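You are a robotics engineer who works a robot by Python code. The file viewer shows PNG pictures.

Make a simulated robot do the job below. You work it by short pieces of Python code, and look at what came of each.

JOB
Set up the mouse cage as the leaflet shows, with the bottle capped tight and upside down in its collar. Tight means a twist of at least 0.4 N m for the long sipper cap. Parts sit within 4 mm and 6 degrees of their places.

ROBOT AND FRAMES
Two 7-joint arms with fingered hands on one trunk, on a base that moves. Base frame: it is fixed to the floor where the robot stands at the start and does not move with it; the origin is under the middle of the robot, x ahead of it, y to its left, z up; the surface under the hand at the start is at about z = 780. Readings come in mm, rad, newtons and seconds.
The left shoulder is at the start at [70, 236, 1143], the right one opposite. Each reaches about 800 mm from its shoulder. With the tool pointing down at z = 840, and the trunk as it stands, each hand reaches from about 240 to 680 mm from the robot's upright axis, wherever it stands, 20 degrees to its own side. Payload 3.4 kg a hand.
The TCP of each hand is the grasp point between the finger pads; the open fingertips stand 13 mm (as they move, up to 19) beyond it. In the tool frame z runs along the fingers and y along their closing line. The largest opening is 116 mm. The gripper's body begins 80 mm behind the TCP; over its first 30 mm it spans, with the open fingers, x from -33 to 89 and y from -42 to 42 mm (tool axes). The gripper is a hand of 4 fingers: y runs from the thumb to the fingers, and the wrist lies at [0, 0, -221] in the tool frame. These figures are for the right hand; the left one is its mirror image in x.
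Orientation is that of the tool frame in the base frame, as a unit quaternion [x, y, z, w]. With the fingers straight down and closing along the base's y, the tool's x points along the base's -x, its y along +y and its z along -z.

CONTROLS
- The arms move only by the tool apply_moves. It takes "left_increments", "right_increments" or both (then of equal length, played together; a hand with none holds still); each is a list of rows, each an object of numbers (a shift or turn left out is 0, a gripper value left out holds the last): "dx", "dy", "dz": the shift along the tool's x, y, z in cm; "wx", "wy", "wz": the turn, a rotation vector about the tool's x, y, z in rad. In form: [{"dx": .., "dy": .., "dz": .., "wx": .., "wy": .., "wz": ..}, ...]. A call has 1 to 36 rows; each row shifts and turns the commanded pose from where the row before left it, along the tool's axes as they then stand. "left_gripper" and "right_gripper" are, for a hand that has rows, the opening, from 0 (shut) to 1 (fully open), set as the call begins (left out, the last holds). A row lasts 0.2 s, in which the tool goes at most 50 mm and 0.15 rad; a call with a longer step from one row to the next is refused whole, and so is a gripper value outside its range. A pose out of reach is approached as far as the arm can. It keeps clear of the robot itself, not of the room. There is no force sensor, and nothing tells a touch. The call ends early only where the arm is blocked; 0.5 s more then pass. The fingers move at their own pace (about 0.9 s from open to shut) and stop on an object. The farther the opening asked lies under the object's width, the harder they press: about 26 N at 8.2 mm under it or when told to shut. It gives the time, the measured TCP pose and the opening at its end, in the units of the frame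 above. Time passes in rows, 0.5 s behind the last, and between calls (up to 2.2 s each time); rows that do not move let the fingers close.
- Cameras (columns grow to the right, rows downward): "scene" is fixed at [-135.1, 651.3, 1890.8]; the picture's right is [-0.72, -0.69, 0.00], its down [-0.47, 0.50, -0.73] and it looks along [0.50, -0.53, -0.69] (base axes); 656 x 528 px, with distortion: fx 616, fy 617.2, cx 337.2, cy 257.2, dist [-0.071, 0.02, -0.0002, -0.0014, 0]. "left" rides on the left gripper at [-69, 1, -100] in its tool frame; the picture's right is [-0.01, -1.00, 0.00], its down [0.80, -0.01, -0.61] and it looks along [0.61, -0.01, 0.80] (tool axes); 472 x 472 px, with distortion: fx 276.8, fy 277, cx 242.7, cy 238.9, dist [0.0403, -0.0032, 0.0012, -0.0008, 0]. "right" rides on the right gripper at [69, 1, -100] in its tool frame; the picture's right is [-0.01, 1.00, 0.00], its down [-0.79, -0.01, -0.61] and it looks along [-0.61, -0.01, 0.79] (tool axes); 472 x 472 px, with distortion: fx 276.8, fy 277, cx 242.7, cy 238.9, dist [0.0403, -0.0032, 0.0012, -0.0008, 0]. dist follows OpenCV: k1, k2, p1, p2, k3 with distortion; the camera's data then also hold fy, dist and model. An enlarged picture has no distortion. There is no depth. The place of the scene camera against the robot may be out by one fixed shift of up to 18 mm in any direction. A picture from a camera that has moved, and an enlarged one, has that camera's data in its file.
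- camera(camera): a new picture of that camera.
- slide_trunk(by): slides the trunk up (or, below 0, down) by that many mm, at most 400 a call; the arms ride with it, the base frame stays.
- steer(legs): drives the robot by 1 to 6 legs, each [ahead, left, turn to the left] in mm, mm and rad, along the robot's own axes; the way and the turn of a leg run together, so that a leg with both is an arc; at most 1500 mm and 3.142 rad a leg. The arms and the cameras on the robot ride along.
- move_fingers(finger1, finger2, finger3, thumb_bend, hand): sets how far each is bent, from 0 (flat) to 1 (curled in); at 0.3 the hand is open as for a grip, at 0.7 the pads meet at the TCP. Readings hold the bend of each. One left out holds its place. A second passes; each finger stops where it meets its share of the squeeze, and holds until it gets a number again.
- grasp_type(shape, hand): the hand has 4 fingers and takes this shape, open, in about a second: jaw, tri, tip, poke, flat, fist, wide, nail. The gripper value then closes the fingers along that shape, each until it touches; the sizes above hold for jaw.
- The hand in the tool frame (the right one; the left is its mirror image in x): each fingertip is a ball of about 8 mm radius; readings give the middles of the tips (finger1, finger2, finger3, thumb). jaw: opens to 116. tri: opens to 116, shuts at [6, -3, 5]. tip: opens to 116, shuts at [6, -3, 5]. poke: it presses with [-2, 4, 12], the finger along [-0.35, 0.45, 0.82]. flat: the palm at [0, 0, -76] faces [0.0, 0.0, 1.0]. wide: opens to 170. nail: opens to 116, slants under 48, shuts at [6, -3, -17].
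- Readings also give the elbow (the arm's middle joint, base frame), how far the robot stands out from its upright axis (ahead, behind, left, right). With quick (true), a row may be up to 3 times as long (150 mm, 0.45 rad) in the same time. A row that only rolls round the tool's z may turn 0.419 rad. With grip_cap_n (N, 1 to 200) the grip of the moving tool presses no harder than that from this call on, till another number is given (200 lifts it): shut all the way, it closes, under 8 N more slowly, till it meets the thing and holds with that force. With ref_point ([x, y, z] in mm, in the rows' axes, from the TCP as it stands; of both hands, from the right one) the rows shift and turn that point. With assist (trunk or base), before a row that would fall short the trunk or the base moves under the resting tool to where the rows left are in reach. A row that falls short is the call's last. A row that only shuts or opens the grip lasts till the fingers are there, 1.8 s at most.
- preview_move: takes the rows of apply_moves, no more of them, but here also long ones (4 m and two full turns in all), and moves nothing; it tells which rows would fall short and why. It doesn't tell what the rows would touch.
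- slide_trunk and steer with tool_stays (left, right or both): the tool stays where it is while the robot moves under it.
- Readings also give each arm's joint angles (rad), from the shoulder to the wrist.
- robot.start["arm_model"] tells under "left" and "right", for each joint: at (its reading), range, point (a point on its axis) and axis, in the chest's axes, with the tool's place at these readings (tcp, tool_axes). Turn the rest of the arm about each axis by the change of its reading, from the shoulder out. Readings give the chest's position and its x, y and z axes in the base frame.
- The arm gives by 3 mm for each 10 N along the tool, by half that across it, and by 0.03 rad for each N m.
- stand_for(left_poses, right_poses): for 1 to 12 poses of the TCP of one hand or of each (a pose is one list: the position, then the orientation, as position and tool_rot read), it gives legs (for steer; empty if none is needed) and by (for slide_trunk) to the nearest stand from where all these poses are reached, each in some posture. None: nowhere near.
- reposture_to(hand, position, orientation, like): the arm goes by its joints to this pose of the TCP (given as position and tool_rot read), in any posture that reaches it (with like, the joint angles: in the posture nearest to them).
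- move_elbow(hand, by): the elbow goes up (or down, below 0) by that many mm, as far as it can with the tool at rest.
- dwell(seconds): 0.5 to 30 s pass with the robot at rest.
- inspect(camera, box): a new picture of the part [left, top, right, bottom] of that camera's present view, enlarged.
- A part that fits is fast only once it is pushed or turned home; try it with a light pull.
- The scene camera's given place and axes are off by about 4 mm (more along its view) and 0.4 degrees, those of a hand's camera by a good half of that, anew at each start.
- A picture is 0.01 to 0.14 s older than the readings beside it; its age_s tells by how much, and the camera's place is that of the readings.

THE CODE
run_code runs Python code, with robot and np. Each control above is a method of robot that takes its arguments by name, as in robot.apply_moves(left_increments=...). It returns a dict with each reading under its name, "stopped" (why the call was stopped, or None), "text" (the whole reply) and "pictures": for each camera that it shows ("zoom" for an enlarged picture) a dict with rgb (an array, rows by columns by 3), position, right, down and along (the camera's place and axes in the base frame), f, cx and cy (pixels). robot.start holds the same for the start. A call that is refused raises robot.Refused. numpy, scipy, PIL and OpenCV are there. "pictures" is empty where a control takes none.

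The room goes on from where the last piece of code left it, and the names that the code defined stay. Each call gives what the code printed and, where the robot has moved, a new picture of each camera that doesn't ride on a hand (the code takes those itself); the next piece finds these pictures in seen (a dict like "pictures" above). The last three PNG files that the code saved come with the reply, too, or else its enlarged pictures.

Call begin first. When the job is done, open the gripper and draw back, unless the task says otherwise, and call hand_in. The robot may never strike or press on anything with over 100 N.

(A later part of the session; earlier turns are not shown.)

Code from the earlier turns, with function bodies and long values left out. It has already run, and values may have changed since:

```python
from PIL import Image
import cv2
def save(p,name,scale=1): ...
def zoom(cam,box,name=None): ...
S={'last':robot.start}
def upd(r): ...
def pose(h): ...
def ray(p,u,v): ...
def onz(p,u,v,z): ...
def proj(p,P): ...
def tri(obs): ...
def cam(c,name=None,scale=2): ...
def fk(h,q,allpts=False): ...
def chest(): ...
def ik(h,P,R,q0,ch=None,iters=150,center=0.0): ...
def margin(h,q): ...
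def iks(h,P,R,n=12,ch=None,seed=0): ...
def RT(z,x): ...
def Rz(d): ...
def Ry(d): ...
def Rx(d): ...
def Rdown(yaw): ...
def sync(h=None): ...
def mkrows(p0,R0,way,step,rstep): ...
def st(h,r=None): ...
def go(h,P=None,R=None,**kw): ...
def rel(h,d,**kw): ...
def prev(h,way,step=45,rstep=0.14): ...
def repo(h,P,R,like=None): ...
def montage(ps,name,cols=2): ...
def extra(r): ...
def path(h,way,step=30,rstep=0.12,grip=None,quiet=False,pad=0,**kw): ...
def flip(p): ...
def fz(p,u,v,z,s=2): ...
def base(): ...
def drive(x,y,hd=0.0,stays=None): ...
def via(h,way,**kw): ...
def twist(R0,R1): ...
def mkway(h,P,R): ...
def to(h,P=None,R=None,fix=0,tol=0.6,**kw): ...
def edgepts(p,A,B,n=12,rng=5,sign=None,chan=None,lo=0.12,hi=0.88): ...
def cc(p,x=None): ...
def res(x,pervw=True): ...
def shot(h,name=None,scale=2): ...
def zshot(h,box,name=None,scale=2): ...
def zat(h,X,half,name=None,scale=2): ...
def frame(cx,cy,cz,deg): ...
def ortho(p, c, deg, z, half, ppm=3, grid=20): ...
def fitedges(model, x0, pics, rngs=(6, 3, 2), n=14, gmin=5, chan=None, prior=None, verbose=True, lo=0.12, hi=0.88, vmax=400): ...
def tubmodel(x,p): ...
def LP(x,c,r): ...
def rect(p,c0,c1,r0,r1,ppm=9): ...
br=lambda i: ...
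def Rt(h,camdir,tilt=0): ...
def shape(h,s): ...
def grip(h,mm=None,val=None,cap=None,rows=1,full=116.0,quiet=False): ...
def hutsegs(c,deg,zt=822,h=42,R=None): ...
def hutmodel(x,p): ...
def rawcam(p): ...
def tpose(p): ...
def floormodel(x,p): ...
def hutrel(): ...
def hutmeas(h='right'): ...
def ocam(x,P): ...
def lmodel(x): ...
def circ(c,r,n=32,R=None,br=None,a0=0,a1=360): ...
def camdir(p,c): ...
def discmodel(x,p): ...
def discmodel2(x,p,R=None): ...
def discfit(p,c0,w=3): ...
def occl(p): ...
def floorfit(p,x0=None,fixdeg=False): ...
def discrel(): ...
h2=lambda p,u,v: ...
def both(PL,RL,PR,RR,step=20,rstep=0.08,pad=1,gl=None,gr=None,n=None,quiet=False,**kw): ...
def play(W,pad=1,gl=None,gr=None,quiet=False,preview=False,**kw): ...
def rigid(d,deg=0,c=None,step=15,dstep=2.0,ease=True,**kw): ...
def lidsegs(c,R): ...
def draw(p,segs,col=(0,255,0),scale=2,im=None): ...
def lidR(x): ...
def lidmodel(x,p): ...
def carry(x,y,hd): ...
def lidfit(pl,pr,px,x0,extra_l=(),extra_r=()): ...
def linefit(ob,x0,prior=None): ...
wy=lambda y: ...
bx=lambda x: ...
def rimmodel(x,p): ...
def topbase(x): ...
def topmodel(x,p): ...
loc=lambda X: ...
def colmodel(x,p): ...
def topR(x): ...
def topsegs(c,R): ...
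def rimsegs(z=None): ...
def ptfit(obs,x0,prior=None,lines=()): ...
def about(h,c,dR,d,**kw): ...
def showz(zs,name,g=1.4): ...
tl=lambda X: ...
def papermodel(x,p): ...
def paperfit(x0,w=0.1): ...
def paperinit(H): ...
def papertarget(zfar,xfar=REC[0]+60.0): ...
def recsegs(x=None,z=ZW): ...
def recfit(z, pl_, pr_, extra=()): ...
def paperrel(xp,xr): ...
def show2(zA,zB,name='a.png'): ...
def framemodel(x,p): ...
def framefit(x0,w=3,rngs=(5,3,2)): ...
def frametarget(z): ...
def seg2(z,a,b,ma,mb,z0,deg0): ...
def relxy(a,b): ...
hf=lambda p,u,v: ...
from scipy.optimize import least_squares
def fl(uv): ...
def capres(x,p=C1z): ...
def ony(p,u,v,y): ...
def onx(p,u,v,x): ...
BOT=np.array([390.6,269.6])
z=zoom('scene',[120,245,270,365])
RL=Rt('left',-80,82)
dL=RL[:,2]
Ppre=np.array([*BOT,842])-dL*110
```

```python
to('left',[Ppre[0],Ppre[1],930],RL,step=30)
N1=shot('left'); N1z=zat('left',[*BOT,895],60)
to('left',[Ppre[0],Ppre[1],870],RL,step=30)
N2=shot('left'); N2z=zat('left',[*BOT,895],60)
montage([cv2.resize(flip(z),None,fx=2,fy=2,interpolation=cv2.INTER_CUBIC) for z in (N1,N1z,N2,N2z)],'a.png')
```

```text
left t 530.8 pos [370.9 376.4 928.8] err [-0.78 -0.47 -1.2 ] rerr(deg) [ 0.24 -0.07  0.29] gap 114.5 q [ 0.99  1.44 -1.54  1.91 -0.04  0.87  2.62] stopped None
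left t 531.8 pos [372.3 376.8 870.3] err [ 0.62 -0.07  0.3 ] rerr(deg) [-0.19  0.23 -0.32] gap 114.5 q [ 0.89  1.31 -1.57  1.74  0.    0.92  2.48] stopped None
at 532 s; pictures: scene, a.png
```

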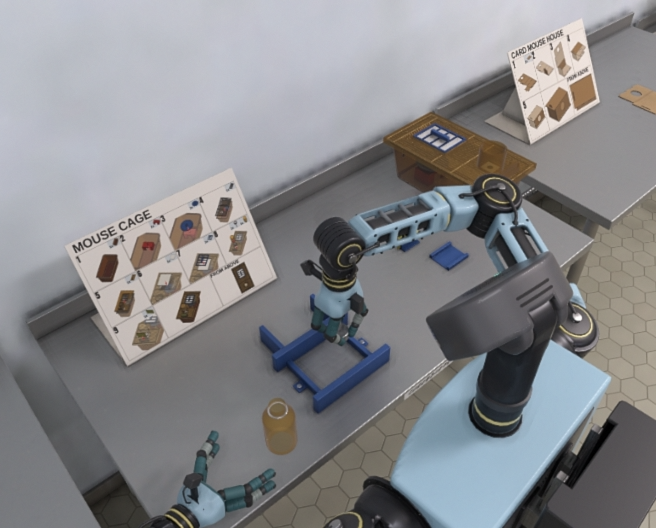

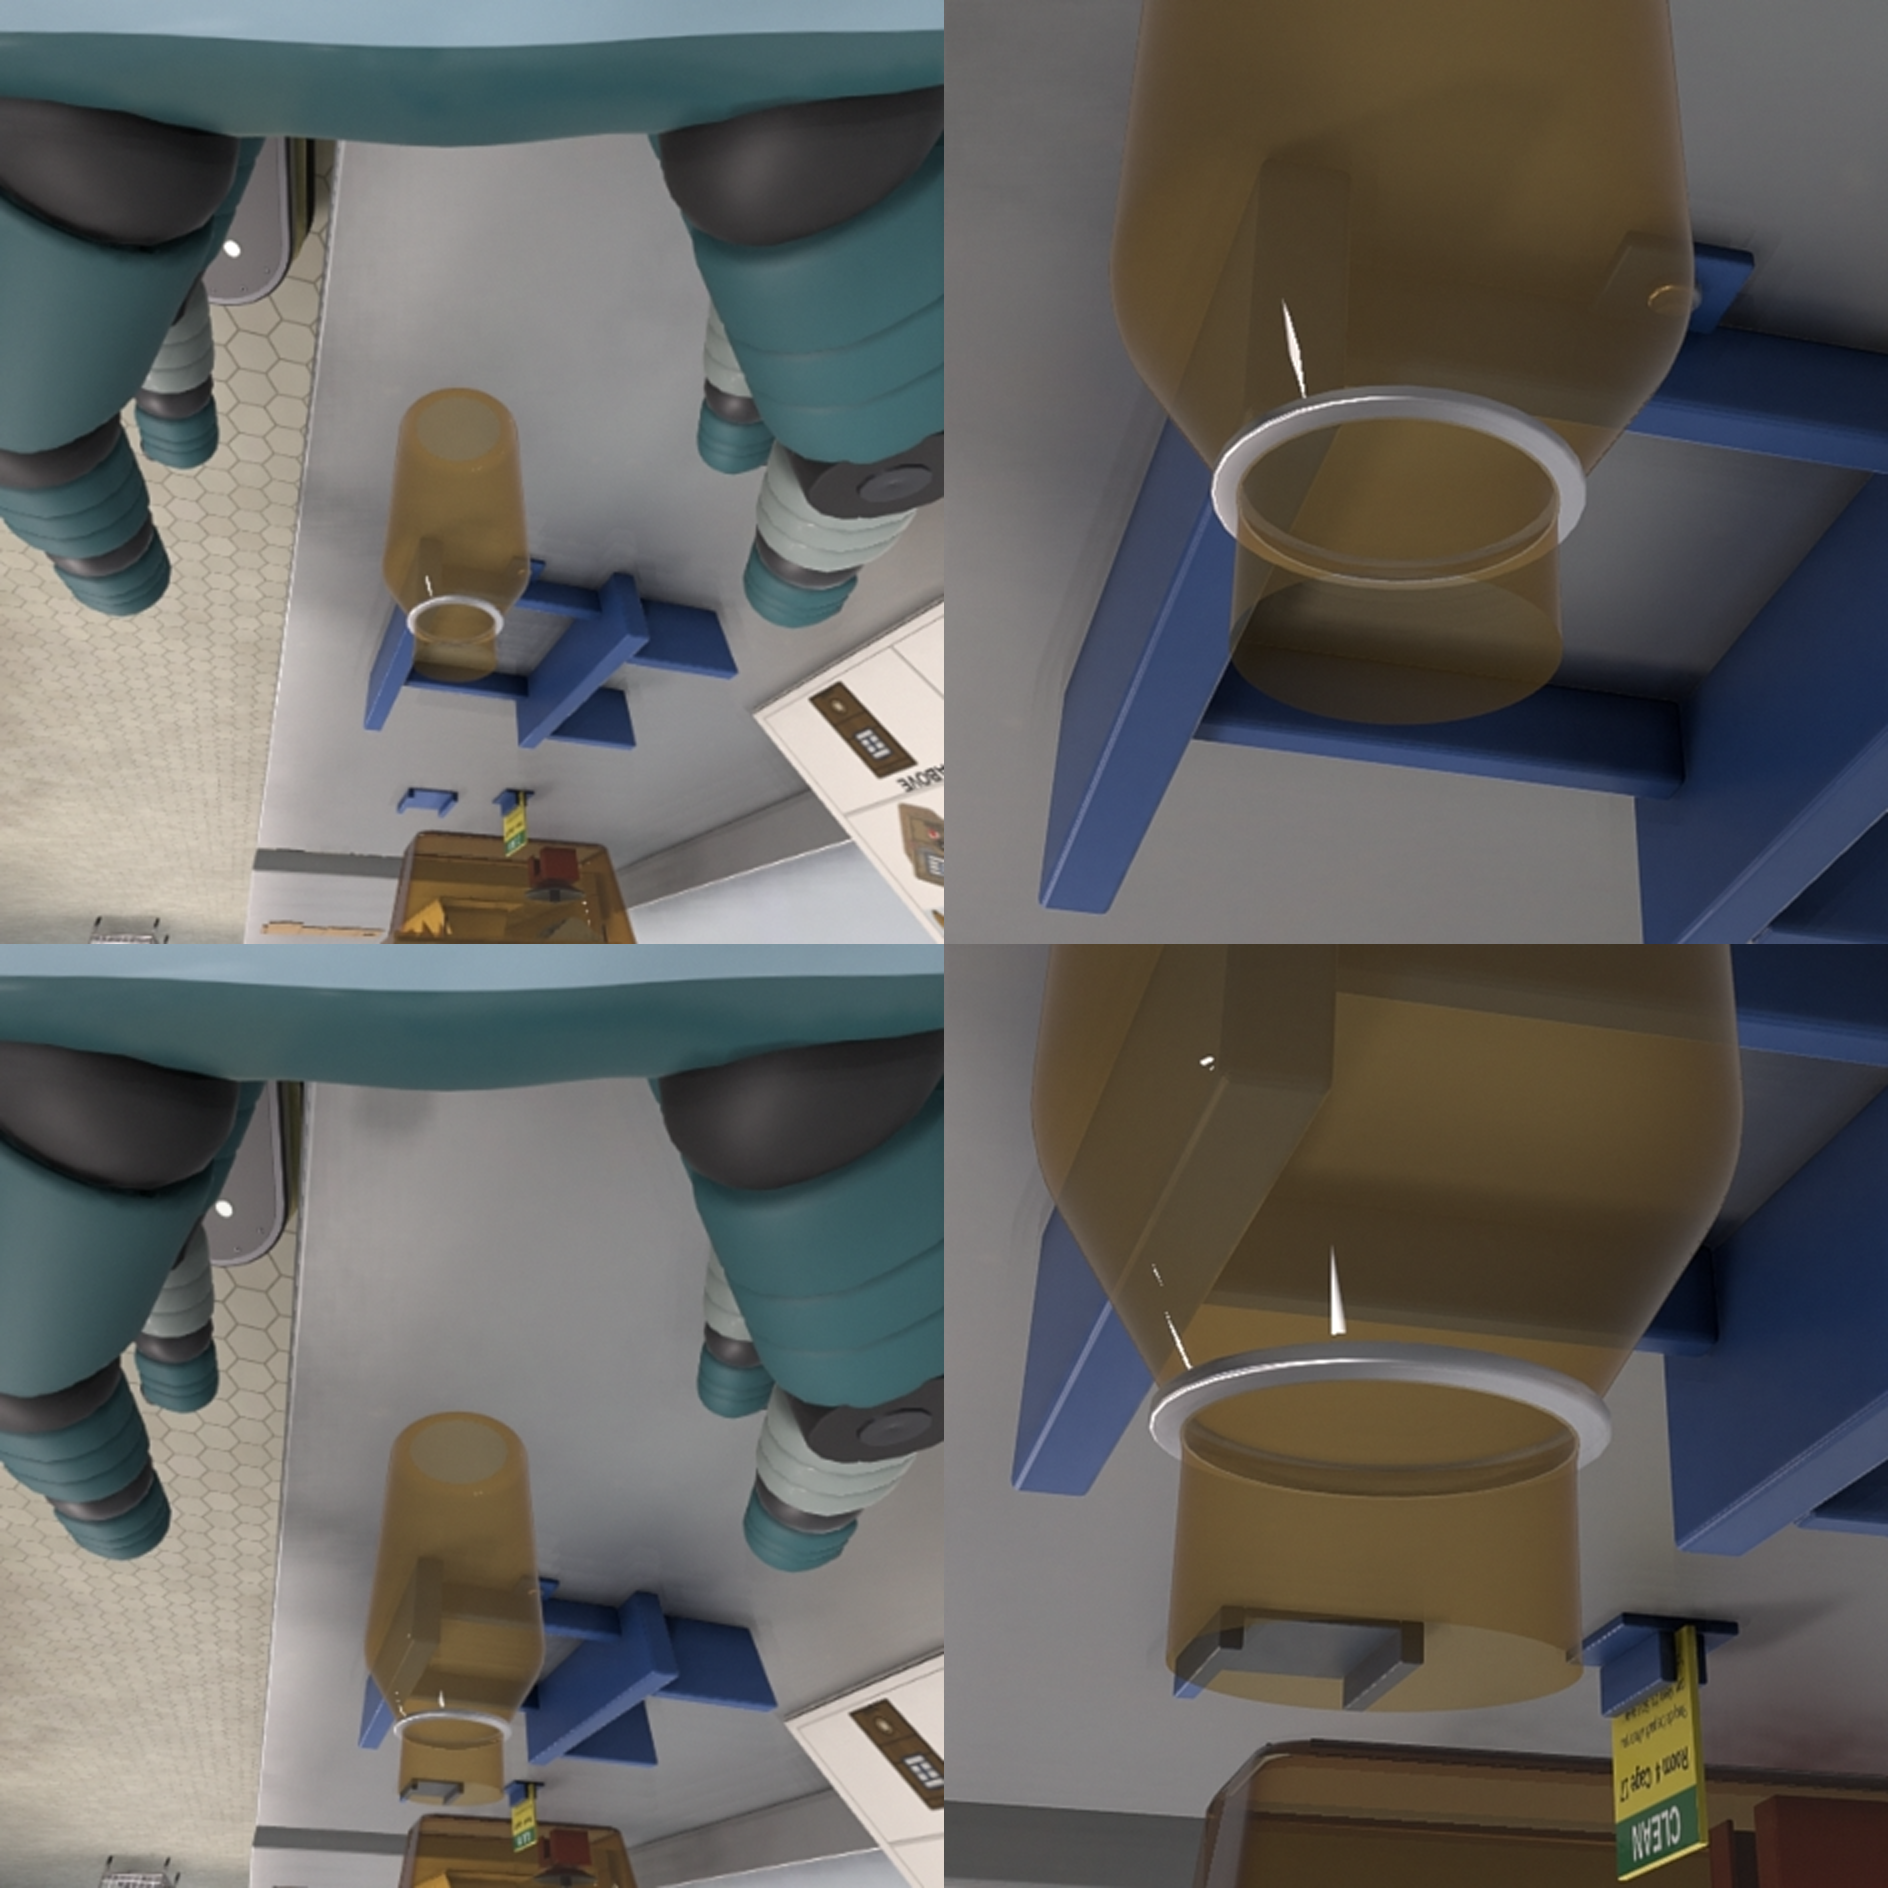

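```python
aa=np.linspace(0,2*np.pi,720)
def ringpx(p,cx,cy,r,z,fl_=True):
    uv=proj(p,np.stack([cx+r*np.cos(aa),cy+r*np.sin(aa),z+0*aa],1))
    return fl(uv) if fl_ else (uv+0.25)*2
def ext(T): return np.array([T[:,0].min(),T[:,0].max(),T[:,1].min(),T[:,1].max()])
def res(x):
    cx,cy,rn,zn,rr,zr,rb,zs=x; o=[]
    o+=list(ext(ringpx(N1z,cx,cy,rn,zn))-[285,618,578,724]); o+=list(ext(ringpx(N2z,cx,cy,rn,zn))-[222,640,677,768])
    o+=list((ext(ringpx(N1z,cx,cy,rr,zr))-[268,642,390,0])[:3]); o+=list((ext(ringpx(N2z,cx,cy,rr,zr))-[204,668,408,0])[:3])
    o+=list((ext(ringpx(N1z,cx,cy,rb,zs))-[167,750,0,0])[:2]); o+=list((ext(ringpx(N2z,cx,cy,rb,zs))-[87,799,0,0])[:2])
    o+=[3*(ext(ringpx(N1,cx,cy,rb-1,779.8))[2]-388),3*(ext(ringpx(N2,cx,cy,rb-1,779.8))[2]-468),zs-872]
    return o
s=least_squares(res,[390,270,17,914,19,896,31,872]); print(s.x.round(1),np.round(s.fun,1))
```

```text
[389.2 263.7  16.2 911.1  19.4 893.9  32.6 868.1] [ -4.3  -5.6 -10.1  -1.9   5.5   2.9   3.1   5.   -5.8  -5.3  -2.1   4.8   3.9   1.4  -6.6  -3.7   3.4   4.8   1.7   7.1  -3.9]
at 532 s; pictures: none, as the robot has not moved
```

```python
BOT=np.array([389.4,265.5])
to('left',np.array([*BOT,840])-dL*70,RL,step=25)
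to('left',np.array([*BOT,840])-dL*4,RL,step=15,fix=1)
N3=shot('left','a.png')
zs_=zoom('scene',[190,360,370,505]); save(zs_,'b.png',1)
```

```text
left t 532.8 pos [377.3 334.5 849.1] err [-0.06  0.73 -0.64] rerr(deg) [ 0.24 -0.07  0.29] gap 114.5 q [ 0.85  1.2  -1.57  1.74  0.01  0.8   2.43] stopped None
left t 535.1 pos [388.6 270.1 841.4] err [-0.11  0.7   0.84] rerr(deg) [0.   0.04 0.18] gap 114.5 q [ 0.85  1.03 -1.56  1.73  0.01  0.65  2.44] stopped None
at 535 s; pictures: scene, a.png, b.png
```

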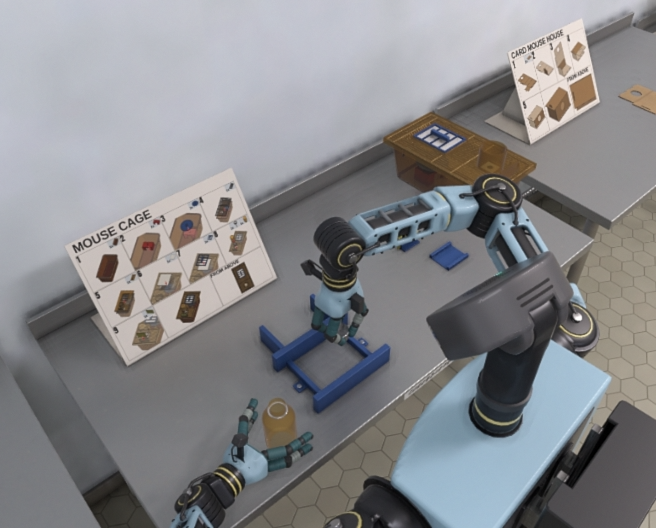

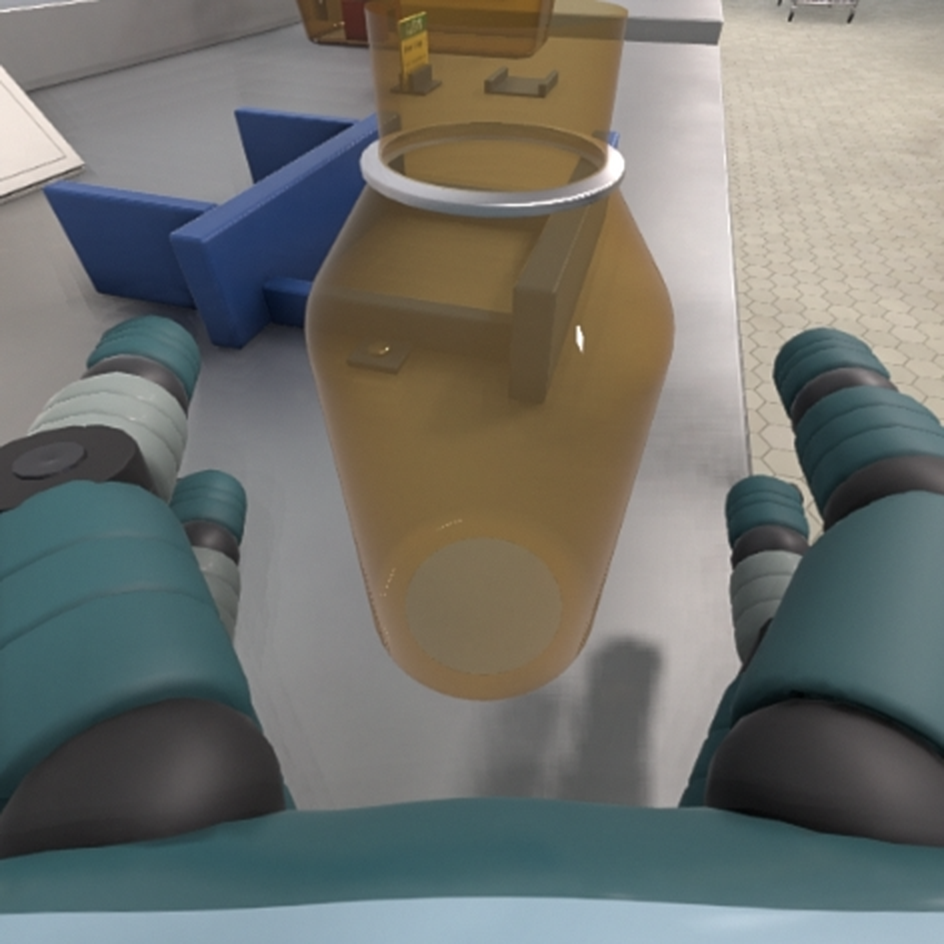

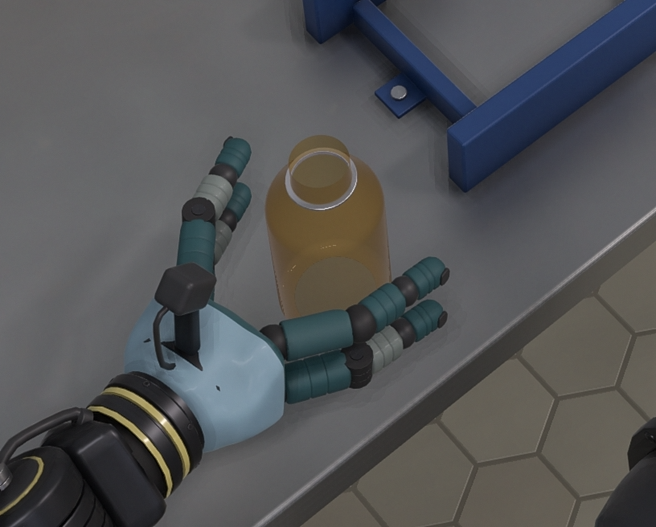

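```python
def res2(x):
    cx,cy,rn,zn,rr,zr,rb,zs,dx,dy=x
    o=res([cx+dx,cy+dy,rn,zn,rr,zr,rb,zs]); o=[v/5 for v in o[:-1]]
    e=lambda r,z: ext(ringpx(N3,cx,cy,r,z,False))
    o+=list((e(rr,zr)-[361,625,0,210])[[0,1,3]]); o+=list((e(rb,zs)-[305,675,0,0])[:2]); o+=[e(rb-1,779.8)[3]-700]; o+=list((e(rn,zn)-[365,628,0,0])[:2])
    g=e(21,781.3); o+=[(g[0]+g[1])/2-484,(g[2]+g[3])/2-606, dx,dy,(zs-868)/3]
    return o
s=least_squares(res2,[390,266,17,912,19,895,32,868,0,0]); print(s.x.round(1),np.round(s.fun,1))
P,R=pose('left'); print(R.T@(np.array([s.x[0],s.x[1],840])-P))
```

```text
[388.4 268.2  16.2 912.3  19.  897.   30.9 877.6   0.1  -0.4] [-1.3 -0.4 -4.1 -1.7  0.2  1.6  1.8  2.4 -1.3 -0.8  0.9  0.4  1.2  6.  -0.5 -1.7  0.8  0.2 -2.  -0.9  0.5 -0.   2.2  0.4 -0.1  1.   0.3 -0.7 -0.5
 -2.8  0.1 -0.4  3.2]
[ 1.13 -0.48  2.  ]
at 535 s; pictures: none, as the robot has not moved
```

```python
grip('left',72,cap=8,rows=2)
grip('left',0,cap=8,rows=6)
grip('left',0,cap=200,rows=4)
print(S['last']['right_fingertips'],S['last']['right_finger_gap'])
N4=shot('left','a.png')
```

```text
left gap 72.1 bend [0.45, 0.45, 0.45, 0.46] tips [[-18.0, 44.1, 3.7], [19.0, 43.4, 4.9], [19.4, -43.7, 5.5], [-17.7, -42.6, 5.3]] pos [388.7, 270.1, 841.4] {} None
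left gap 56.2 bend [0.5, 0.5, 0.51, 0.51] tips [[-19.7, 37.2, 4.9], [18.9, 37.8, 5.6], [20.0, -36.1, 4.4], [-18.4, -35.8, 3.2]] pos [388.7, 270.0, 841.4] {} None
left gap 54.3 bend [0.5, 0.5, 0.52, 0.51] tips [[-18.8, 37.0, 4.1], [19.0, 35.5, 5.1], [18.9, -35.2, 4.9], [-18.8, -34.3, 4.7]] pos [388.7, 270.1, 841.4] {} None
[[19.2, 15.0, 3.0], [-18.9, 13.9, 3.0], [-19.3, -13.9, 2.9], [19.3, -13.2, 3.0]] 17.7
at 541 s; pictures: scene, a.png
```

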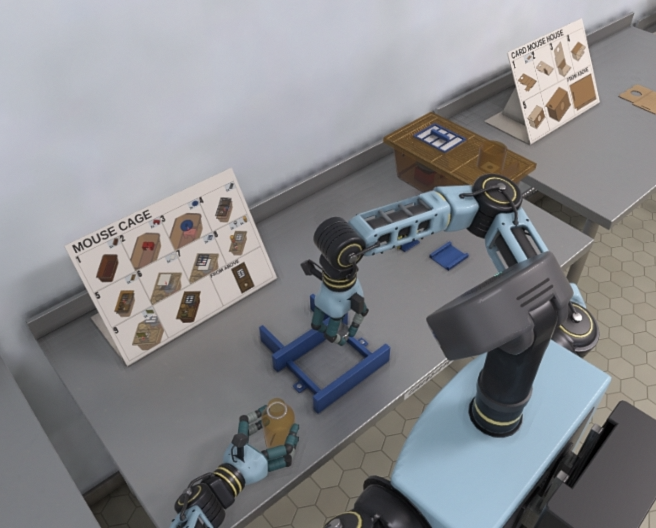

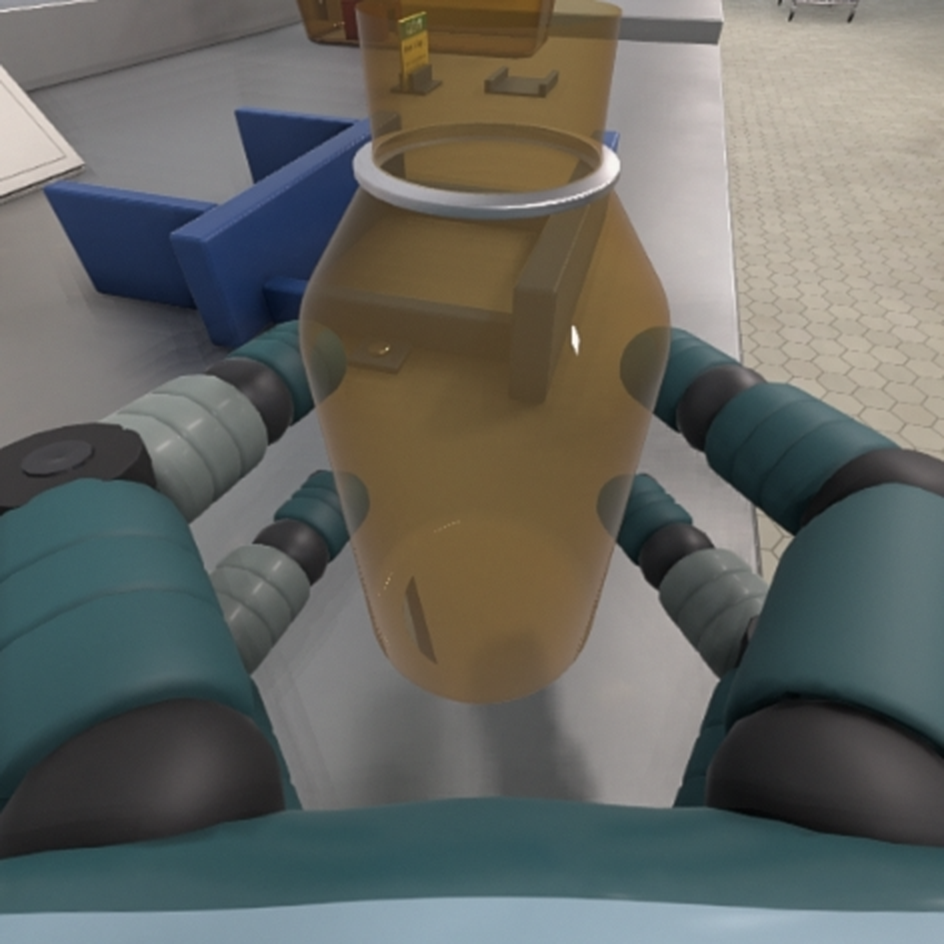

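```python
BOT=np.array([389.3,268.6])
to('right',[385,200,1000],Rt('right',70,0),step=30)
to('right',[*BOT,1000],Rt('right',140,0),step=30)
to('right',[*BOT,965],Rt('right',140,0),step=15,fix=1)
zA=zshot('right',[130,80,350,300]); N5=shot('left')
montage([cv2.resize(z['rgb'],None,fx=2,fy=2,interpolation=cv2.INTER_CUBIC) for z in (zA,N5)],'a.png')
```

```text
right t 543.5 pos [ 384.2  201.7 1000.1] err [-0.8  1.7  0.1] rerr(deg) [ 0.23 -0.12 -0.11] gap 17.4 q [ 1.73  0.31 -1.5   1.68 -1.41  1.66 -1.41] stopped None
right t 547.2 pos [390.8 268.7 998.6] err [ 1.5  0.1 -1.4] rerr(deg) [-0.24  0.33  0.12] gap 17.4 q [ 1.69  0.06 -1.47  1.43 -1.46  1.7  -2.63] stopped None
right t 549.2 pos [391.4 268.  965.5] err [ 2.1 -0.6  0.5] rerr(deg) [0.   0.   0.12] gap 17.4 q [ 1.64  0.07 -1.51  1.46 -1.51  1.64 -2.62] stopped None
at 549 s; pictures: scene, a.png
```

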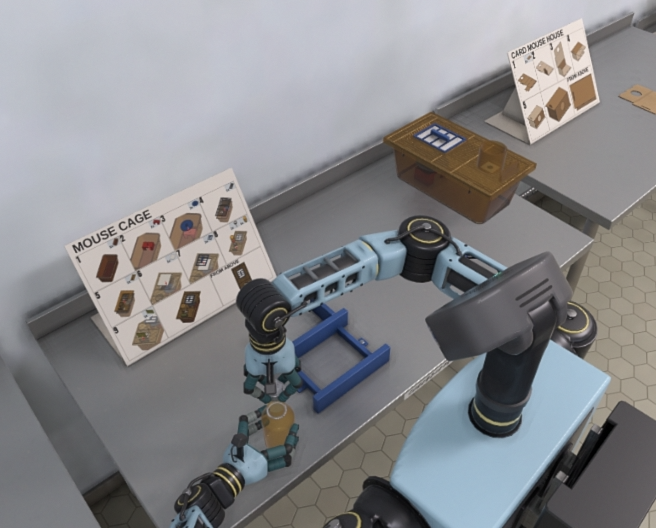

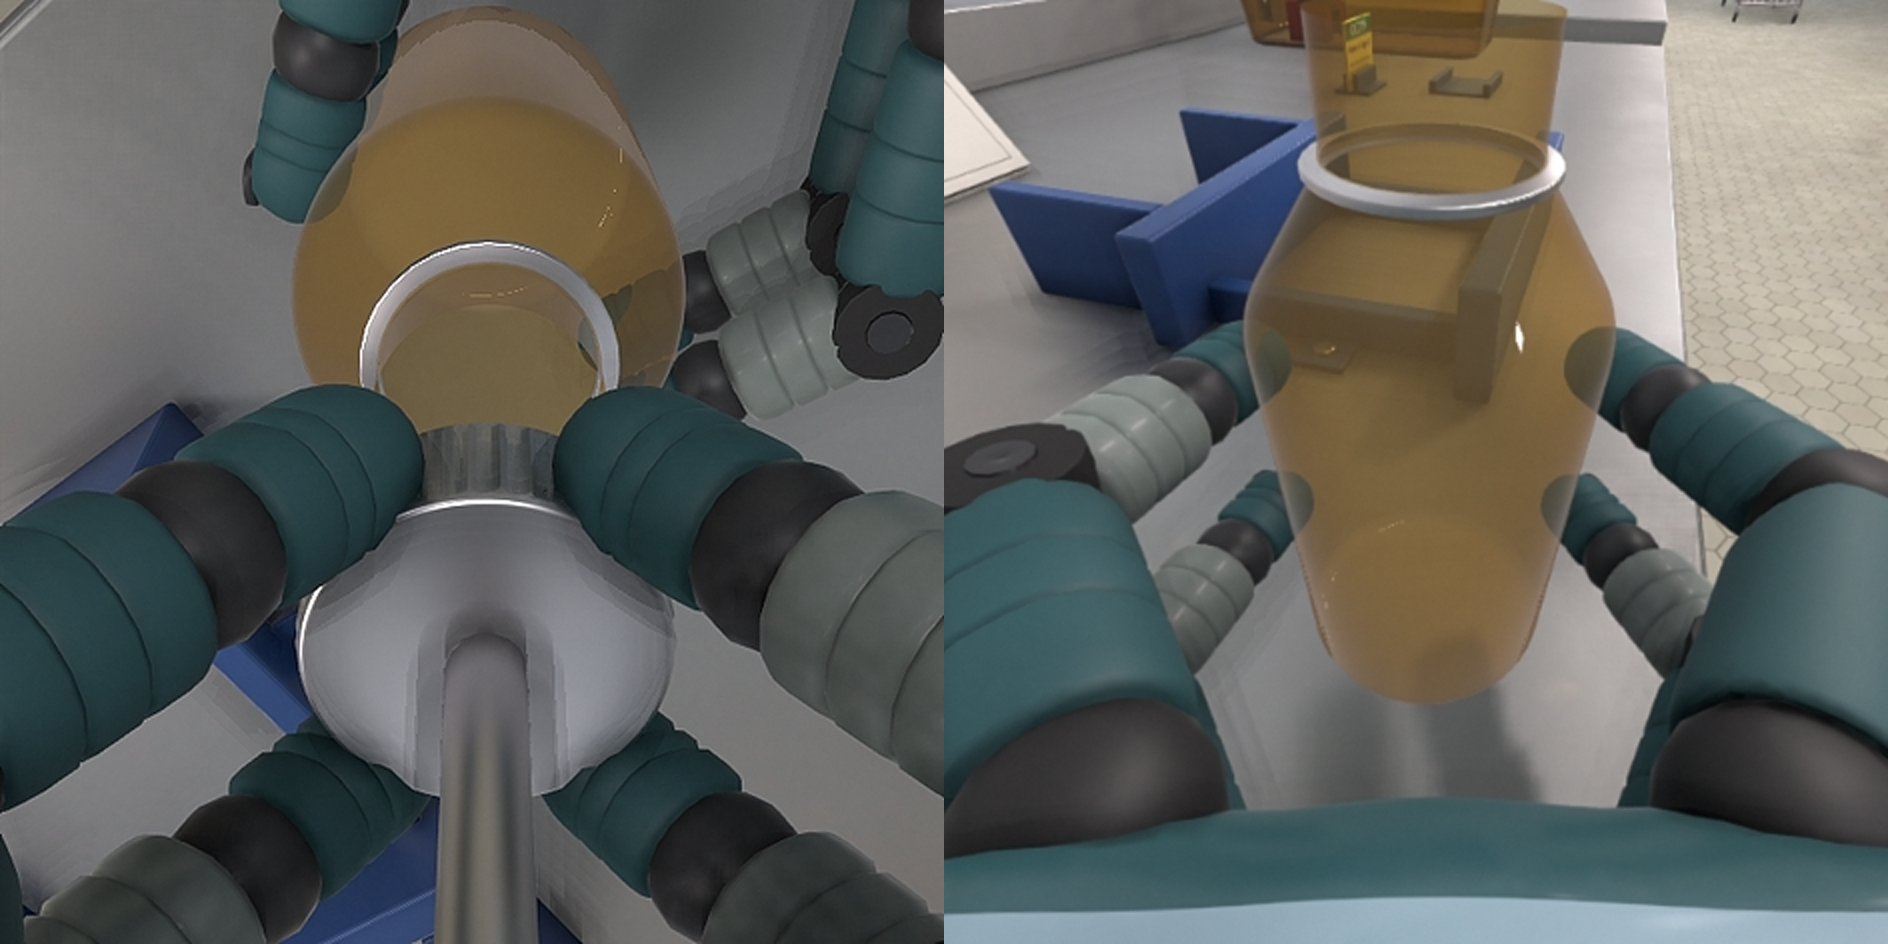

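```python
P,R=pose('right')
def tring(p,c,r,P=None,R=None):
    P=p['tp'] if P is None else P; R=p['tR'] if R is None else R
    X=P+(np.array(c)+np.stack([r*np.cos(aa),r*np.sin(aa),0*aa],1))@R.T
    return (proj(p,X)+0.25)*2
s1=least_squares(lambda x:(ext(tring(zA,x,19))-[298,677,500,802]),[0,0,0]); print('cap top',s1.x,s1.fun)
s2=least_squares(lambda x:list((ext(tring(zA,x,19))-[360,620,241,0])[:3]),[0,0,68]); print('ring',s2.x,s2.fun)
for zr in (66,68,70):
    s2=least_squares(lambda x:list((ext(tring(zA,[*x,zr],19))-[360,620,241,0])[:3])+[ext(tring(zA,[*x,zr-15.3],16.2))[2]-305],[0,0]); print('ring',zr,s2.x,s2.fun)
s3=least_squares(lambda x:[ext(tring(zA,[s1.x[0],s1.x[1],x[0]],19))[2]-423],[16]); print('cap bottom z',s3.x)
print(R.T@(np.array([*BOT,897])-P))
```

```text
cap top [-1.64  0.46  0.62] [ 1.13 -1.13 -1.28  1.55]
ring [ 0.52  0.93 69.91] [ 0. -0. -0.]
ring 66 [1.47 0.92] [-2.81  2.81  1.79 -1.39]
ring 68 [0.82 0.92] [-1.28  1.28  2.09 -1.86]
ring 70 [0.17 0.93] [ 0.21 -0.21  2.38 -2.32]
cap bottom z [16.74]
[ 2.   -0.89 68.5 ]
at 549 s; pictures: none, as the robot has not moved
```

```python
sync('right')
d=R@np.array([2.2,0.3,0]); d[2]=-34
rel('right',d,step=10,pad=1)
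zA=zshot('right',[130,80,350,300]); zB=zshot('left',[160,0,330,170])
montage([cv2.resize(z['rgb'],None,fx=2,fy=2,interpolation=cv2.INTER_CUBIC) for z in (zA,zB)],'a.png')
```

```text
right t 550.8 pos [389.3 269.5 931.4] err [-0.6  -0.14 -0.1 ] rerr(deg) [0. 0. 0.] gap 17.4 q [ 1.59  0.07 -1.56  1.47 -1.56  1.58 -2.62] stopped None
at 551 s; pictures: scene, a.png
```

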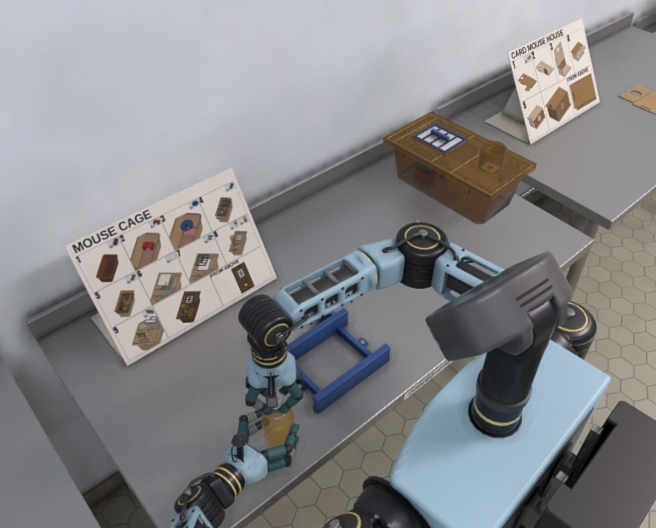

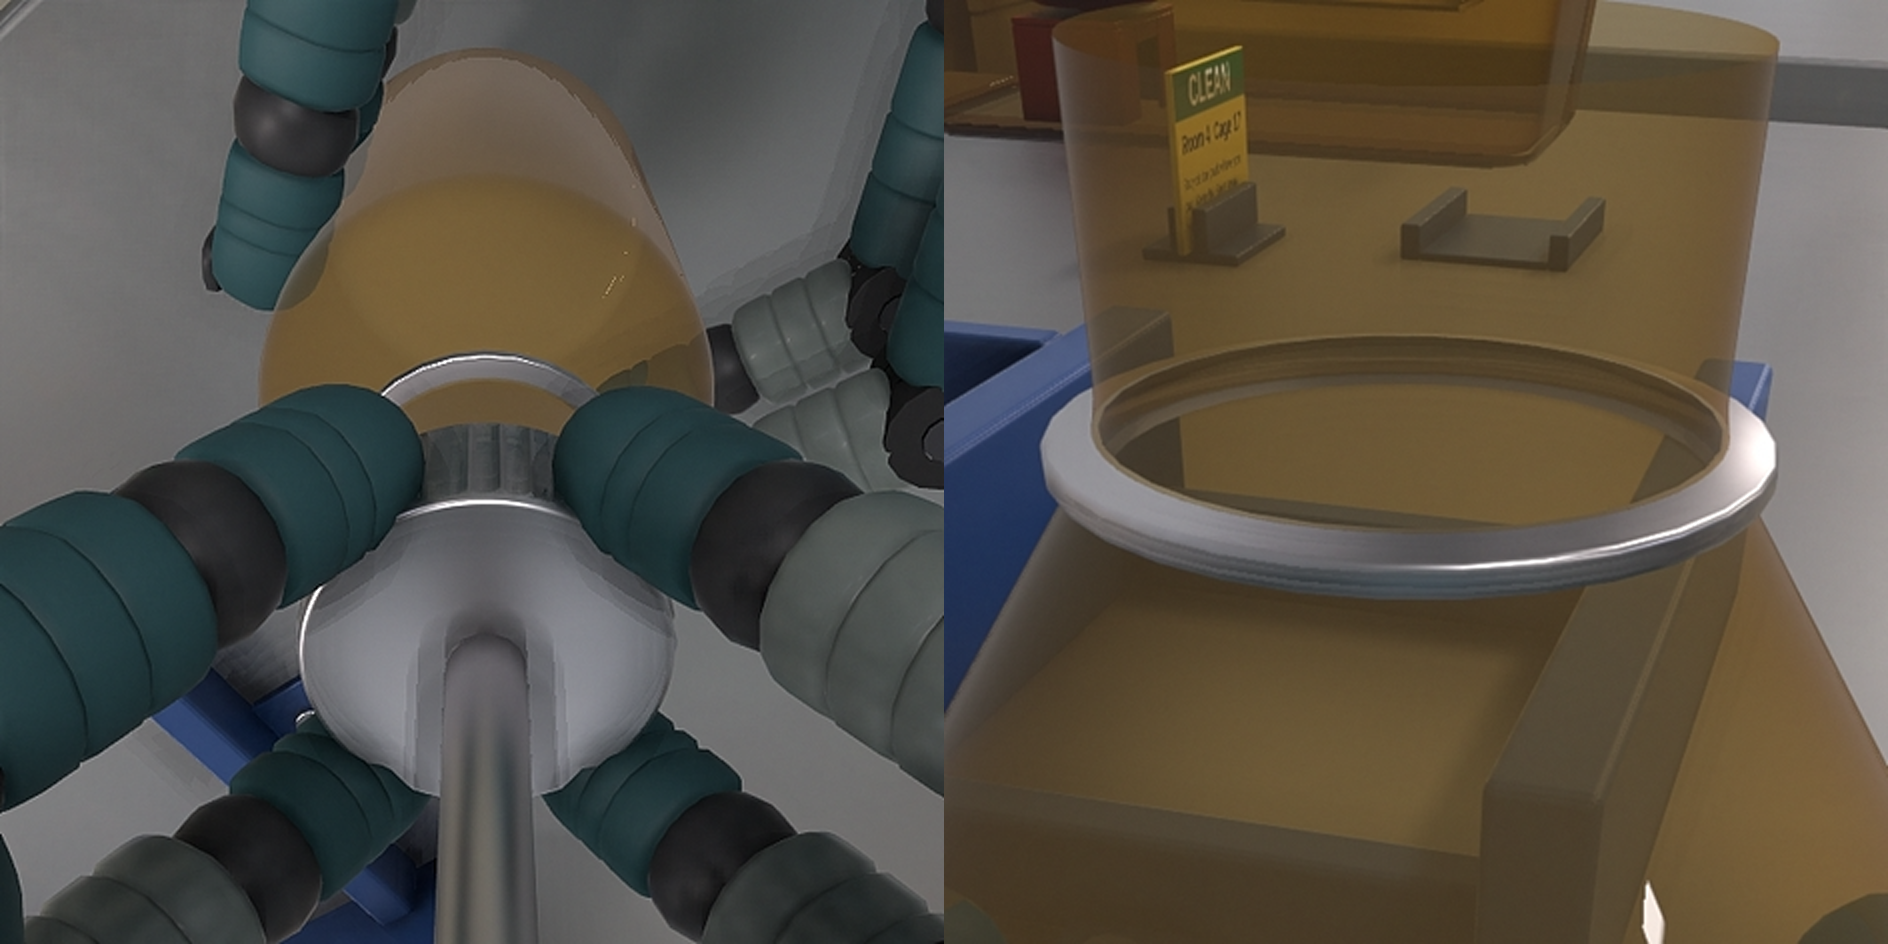

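```python
for zr in (34.4,35.8):
    s2=least_squares(lambda x:[(lambda e:(e[0]+e[1])/2)(ext(tring(zA,[*x,zr],19)))-489,ext(tring(zA,[*x,zr],19))[2]-351],[0,0]); print('ring',zr,s2.x,s2.fun)
rel('right',[0,0,-2.5],step=1.5,pad=1)
def look():
    global zA,zB
    zA=zshot('right',[130,80,350,300]); zB=zshot('left',[160,0,330,170])
    montage([cv2.resize(np.clip(z['rgb']*1.2,0,255).astype(np.uint8),None,fx=2,fy=2,interpolation=cv2.INTER_CUBIC) for z in (zA,zB)],'a.png')
look()
```

```text
ring 34.4 [-1.7  2.1] [-0.  0.]
ring 35.8 [-2.26  2.09] [ 0. -0.]
right t 552.0 pos [388.9 269.7 928.4] err [-1.    0.06 -0.6 ] rerr(deg) [-0.11  0.04 -0.51] gap 17.4 q [ 1.58  0.07 -1.56  1.48 -1.56  1.58 -2.61] stopped None
at 552 s; pictures: scene, a.png
```

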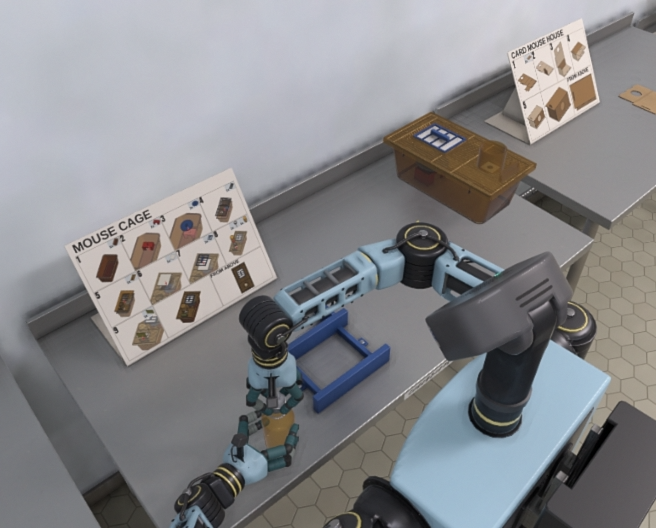

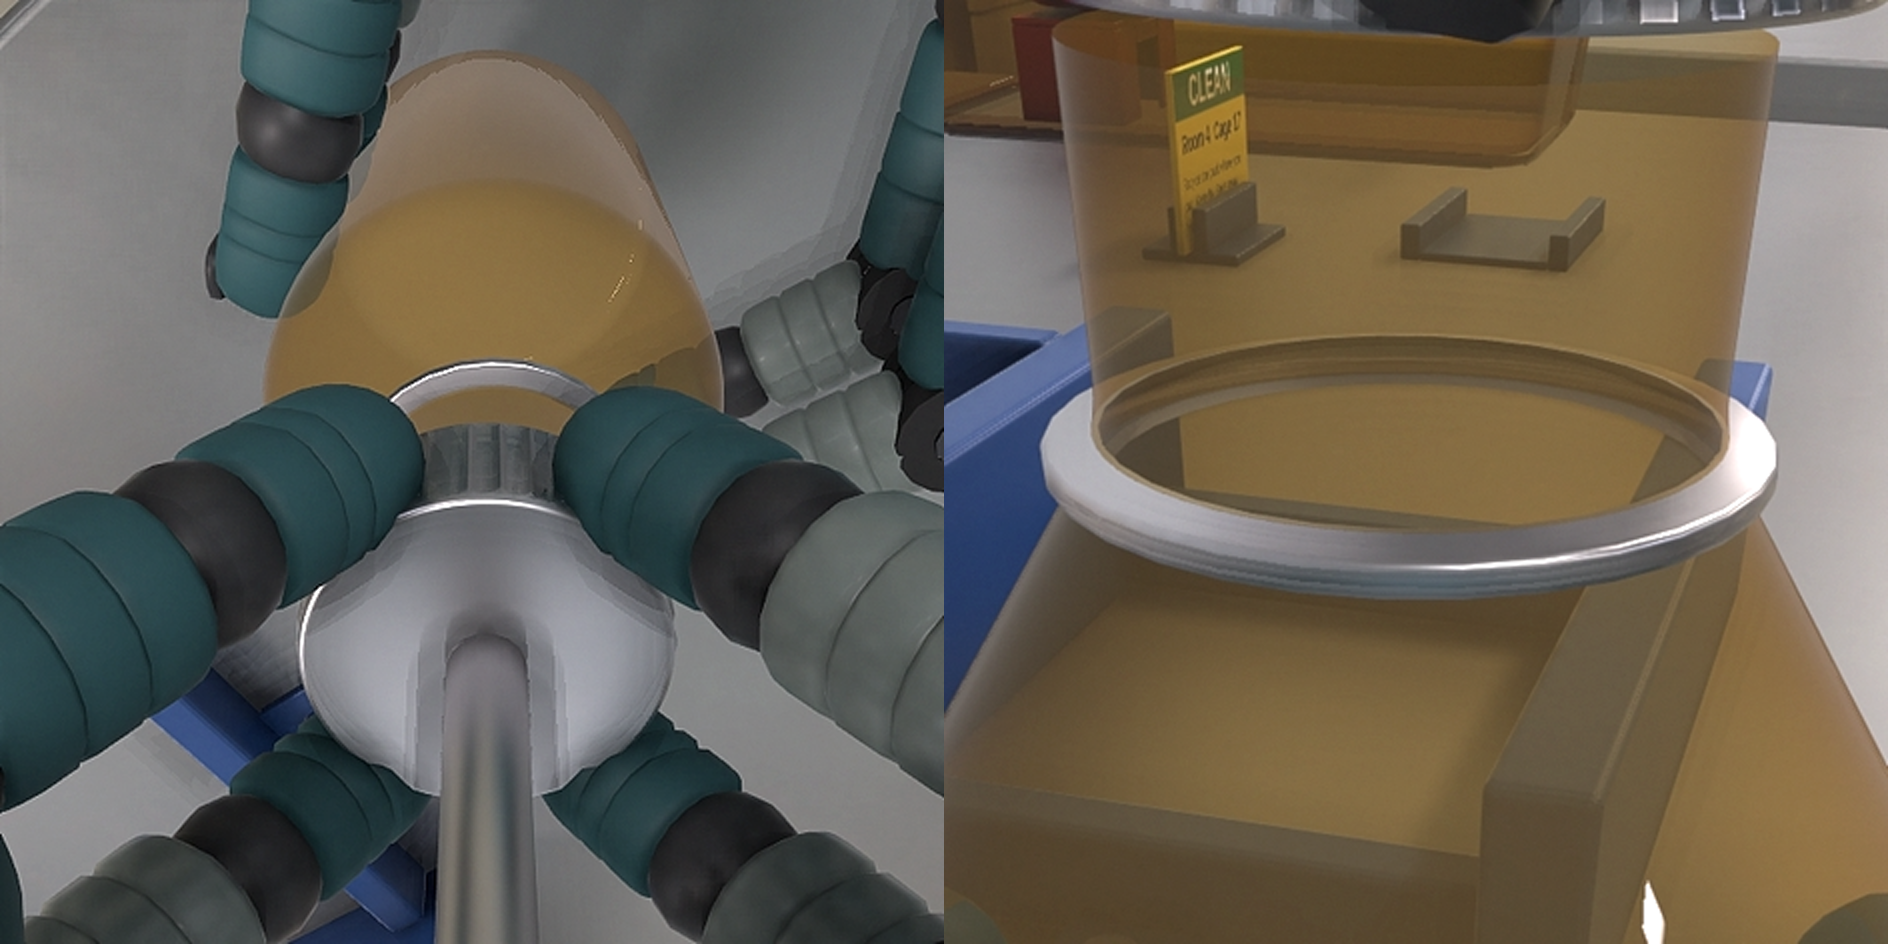

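```python
P,R=pose('right')
sb=least_squares(lambda x:list((ext(tring(zA,x,30.9))-[264,723,0,0])[:2])+[ext(tring(zA,[x[0],x[1],x[2]-19.4],19))[2]-359],[0,0,50]); print('body',sb.x,sb.fun)
# left view
sn=least_squares(lambda x:list((ext(ringpx(zB,x[0],x[1],16.2,x[2],False))-[1052-944,1780-944,0,57])[[0,1,3]]),[389,268,912]); print('neck',sn.x,sn.fun)
sc_=least_squares(lambda x:list((ext(ringpx(zB,x[0],x[1],19,x[2],False))-[1050-944,1895-944,0,36])[[0,1,3]]),[389,268,912]); print('cap',sc_.x,sc_.fun)
im=cv2.resize(np.clip(zB['rgb']*1.6,0,255).astype(np.uint8),None,fx=2,fy=2,interpolation=cv2.INTER_CUBIC)
zw=zshot('left',[140,0,360,220]); 
Image.fromarray(cv2.resize(np.clip(zw['rgb'][:80]*1.6,0,255).astype(np.uint8),None,fx=4,fy=4,interpolation=cv2.INTER_CUBIC)).save('b.png')
```

```text
body [-1.83  0.7  51.06] [0. 0. 0.]
neck [389.61 268.27 914.9 ] [0. 0. 0.]
cap [387.53 265.68 915.62] [ 0. -0.  0.]
at 552 s; pictures: b.png
```

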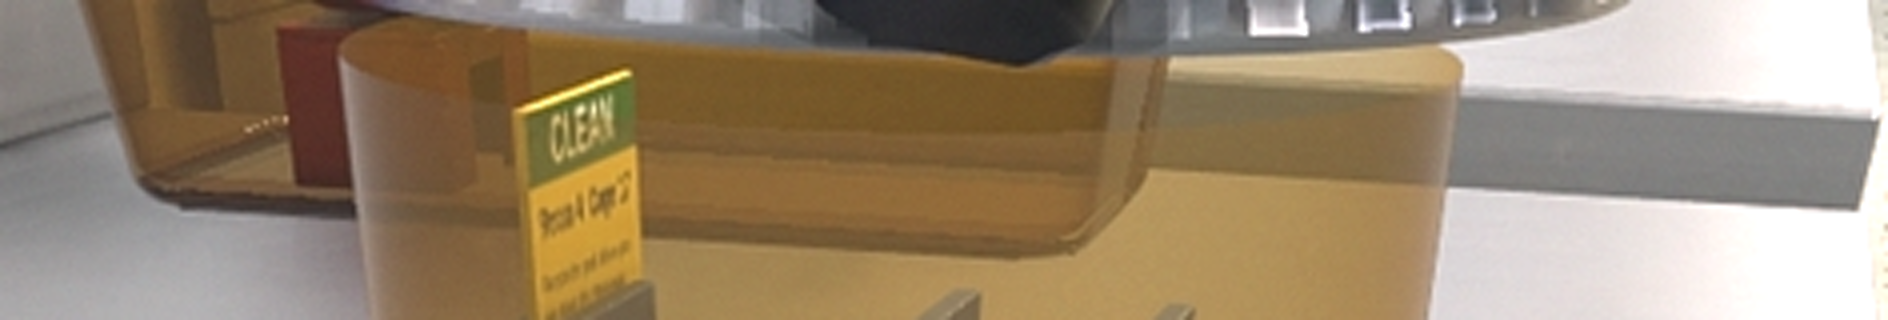

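```python
rel('right',[2.0,-1.0,0],step=1.5,pad=1)
def look():
    global zA,zB
    zA=zshot('right',[130,80,350,300]); zB=zshot('left',[140,0,360,220])
    montage([cv2.resize(np.clip(z['rgb']*1.3,0,255).astype(np.uint8),None,fx=2,fy=2,interpolation=cv2.INTER_CUBIC) for z in (zA,zB)],'a.png')
look()
Image.fromarray(cv2.resize(np.clip(zB['rgb'][:80]*1.6,0,255).astype(np.uint8),None,fx=4,fy=4,interpolation=cv2.INTER_CUBIC)).save('b.png')
```

```text
right t 553.2 pos [391.3 269.2 929.8] err [-0.6   0.56  0.8 ] rerr(deg) [-0.11  0.04 -0.36] gap 17.4 q [ 1.58  0.07 -1.56  1.47 -1.56  1.58 -2.62] stopped None
at 553 s; pictures: scene, a.png, b.png
```

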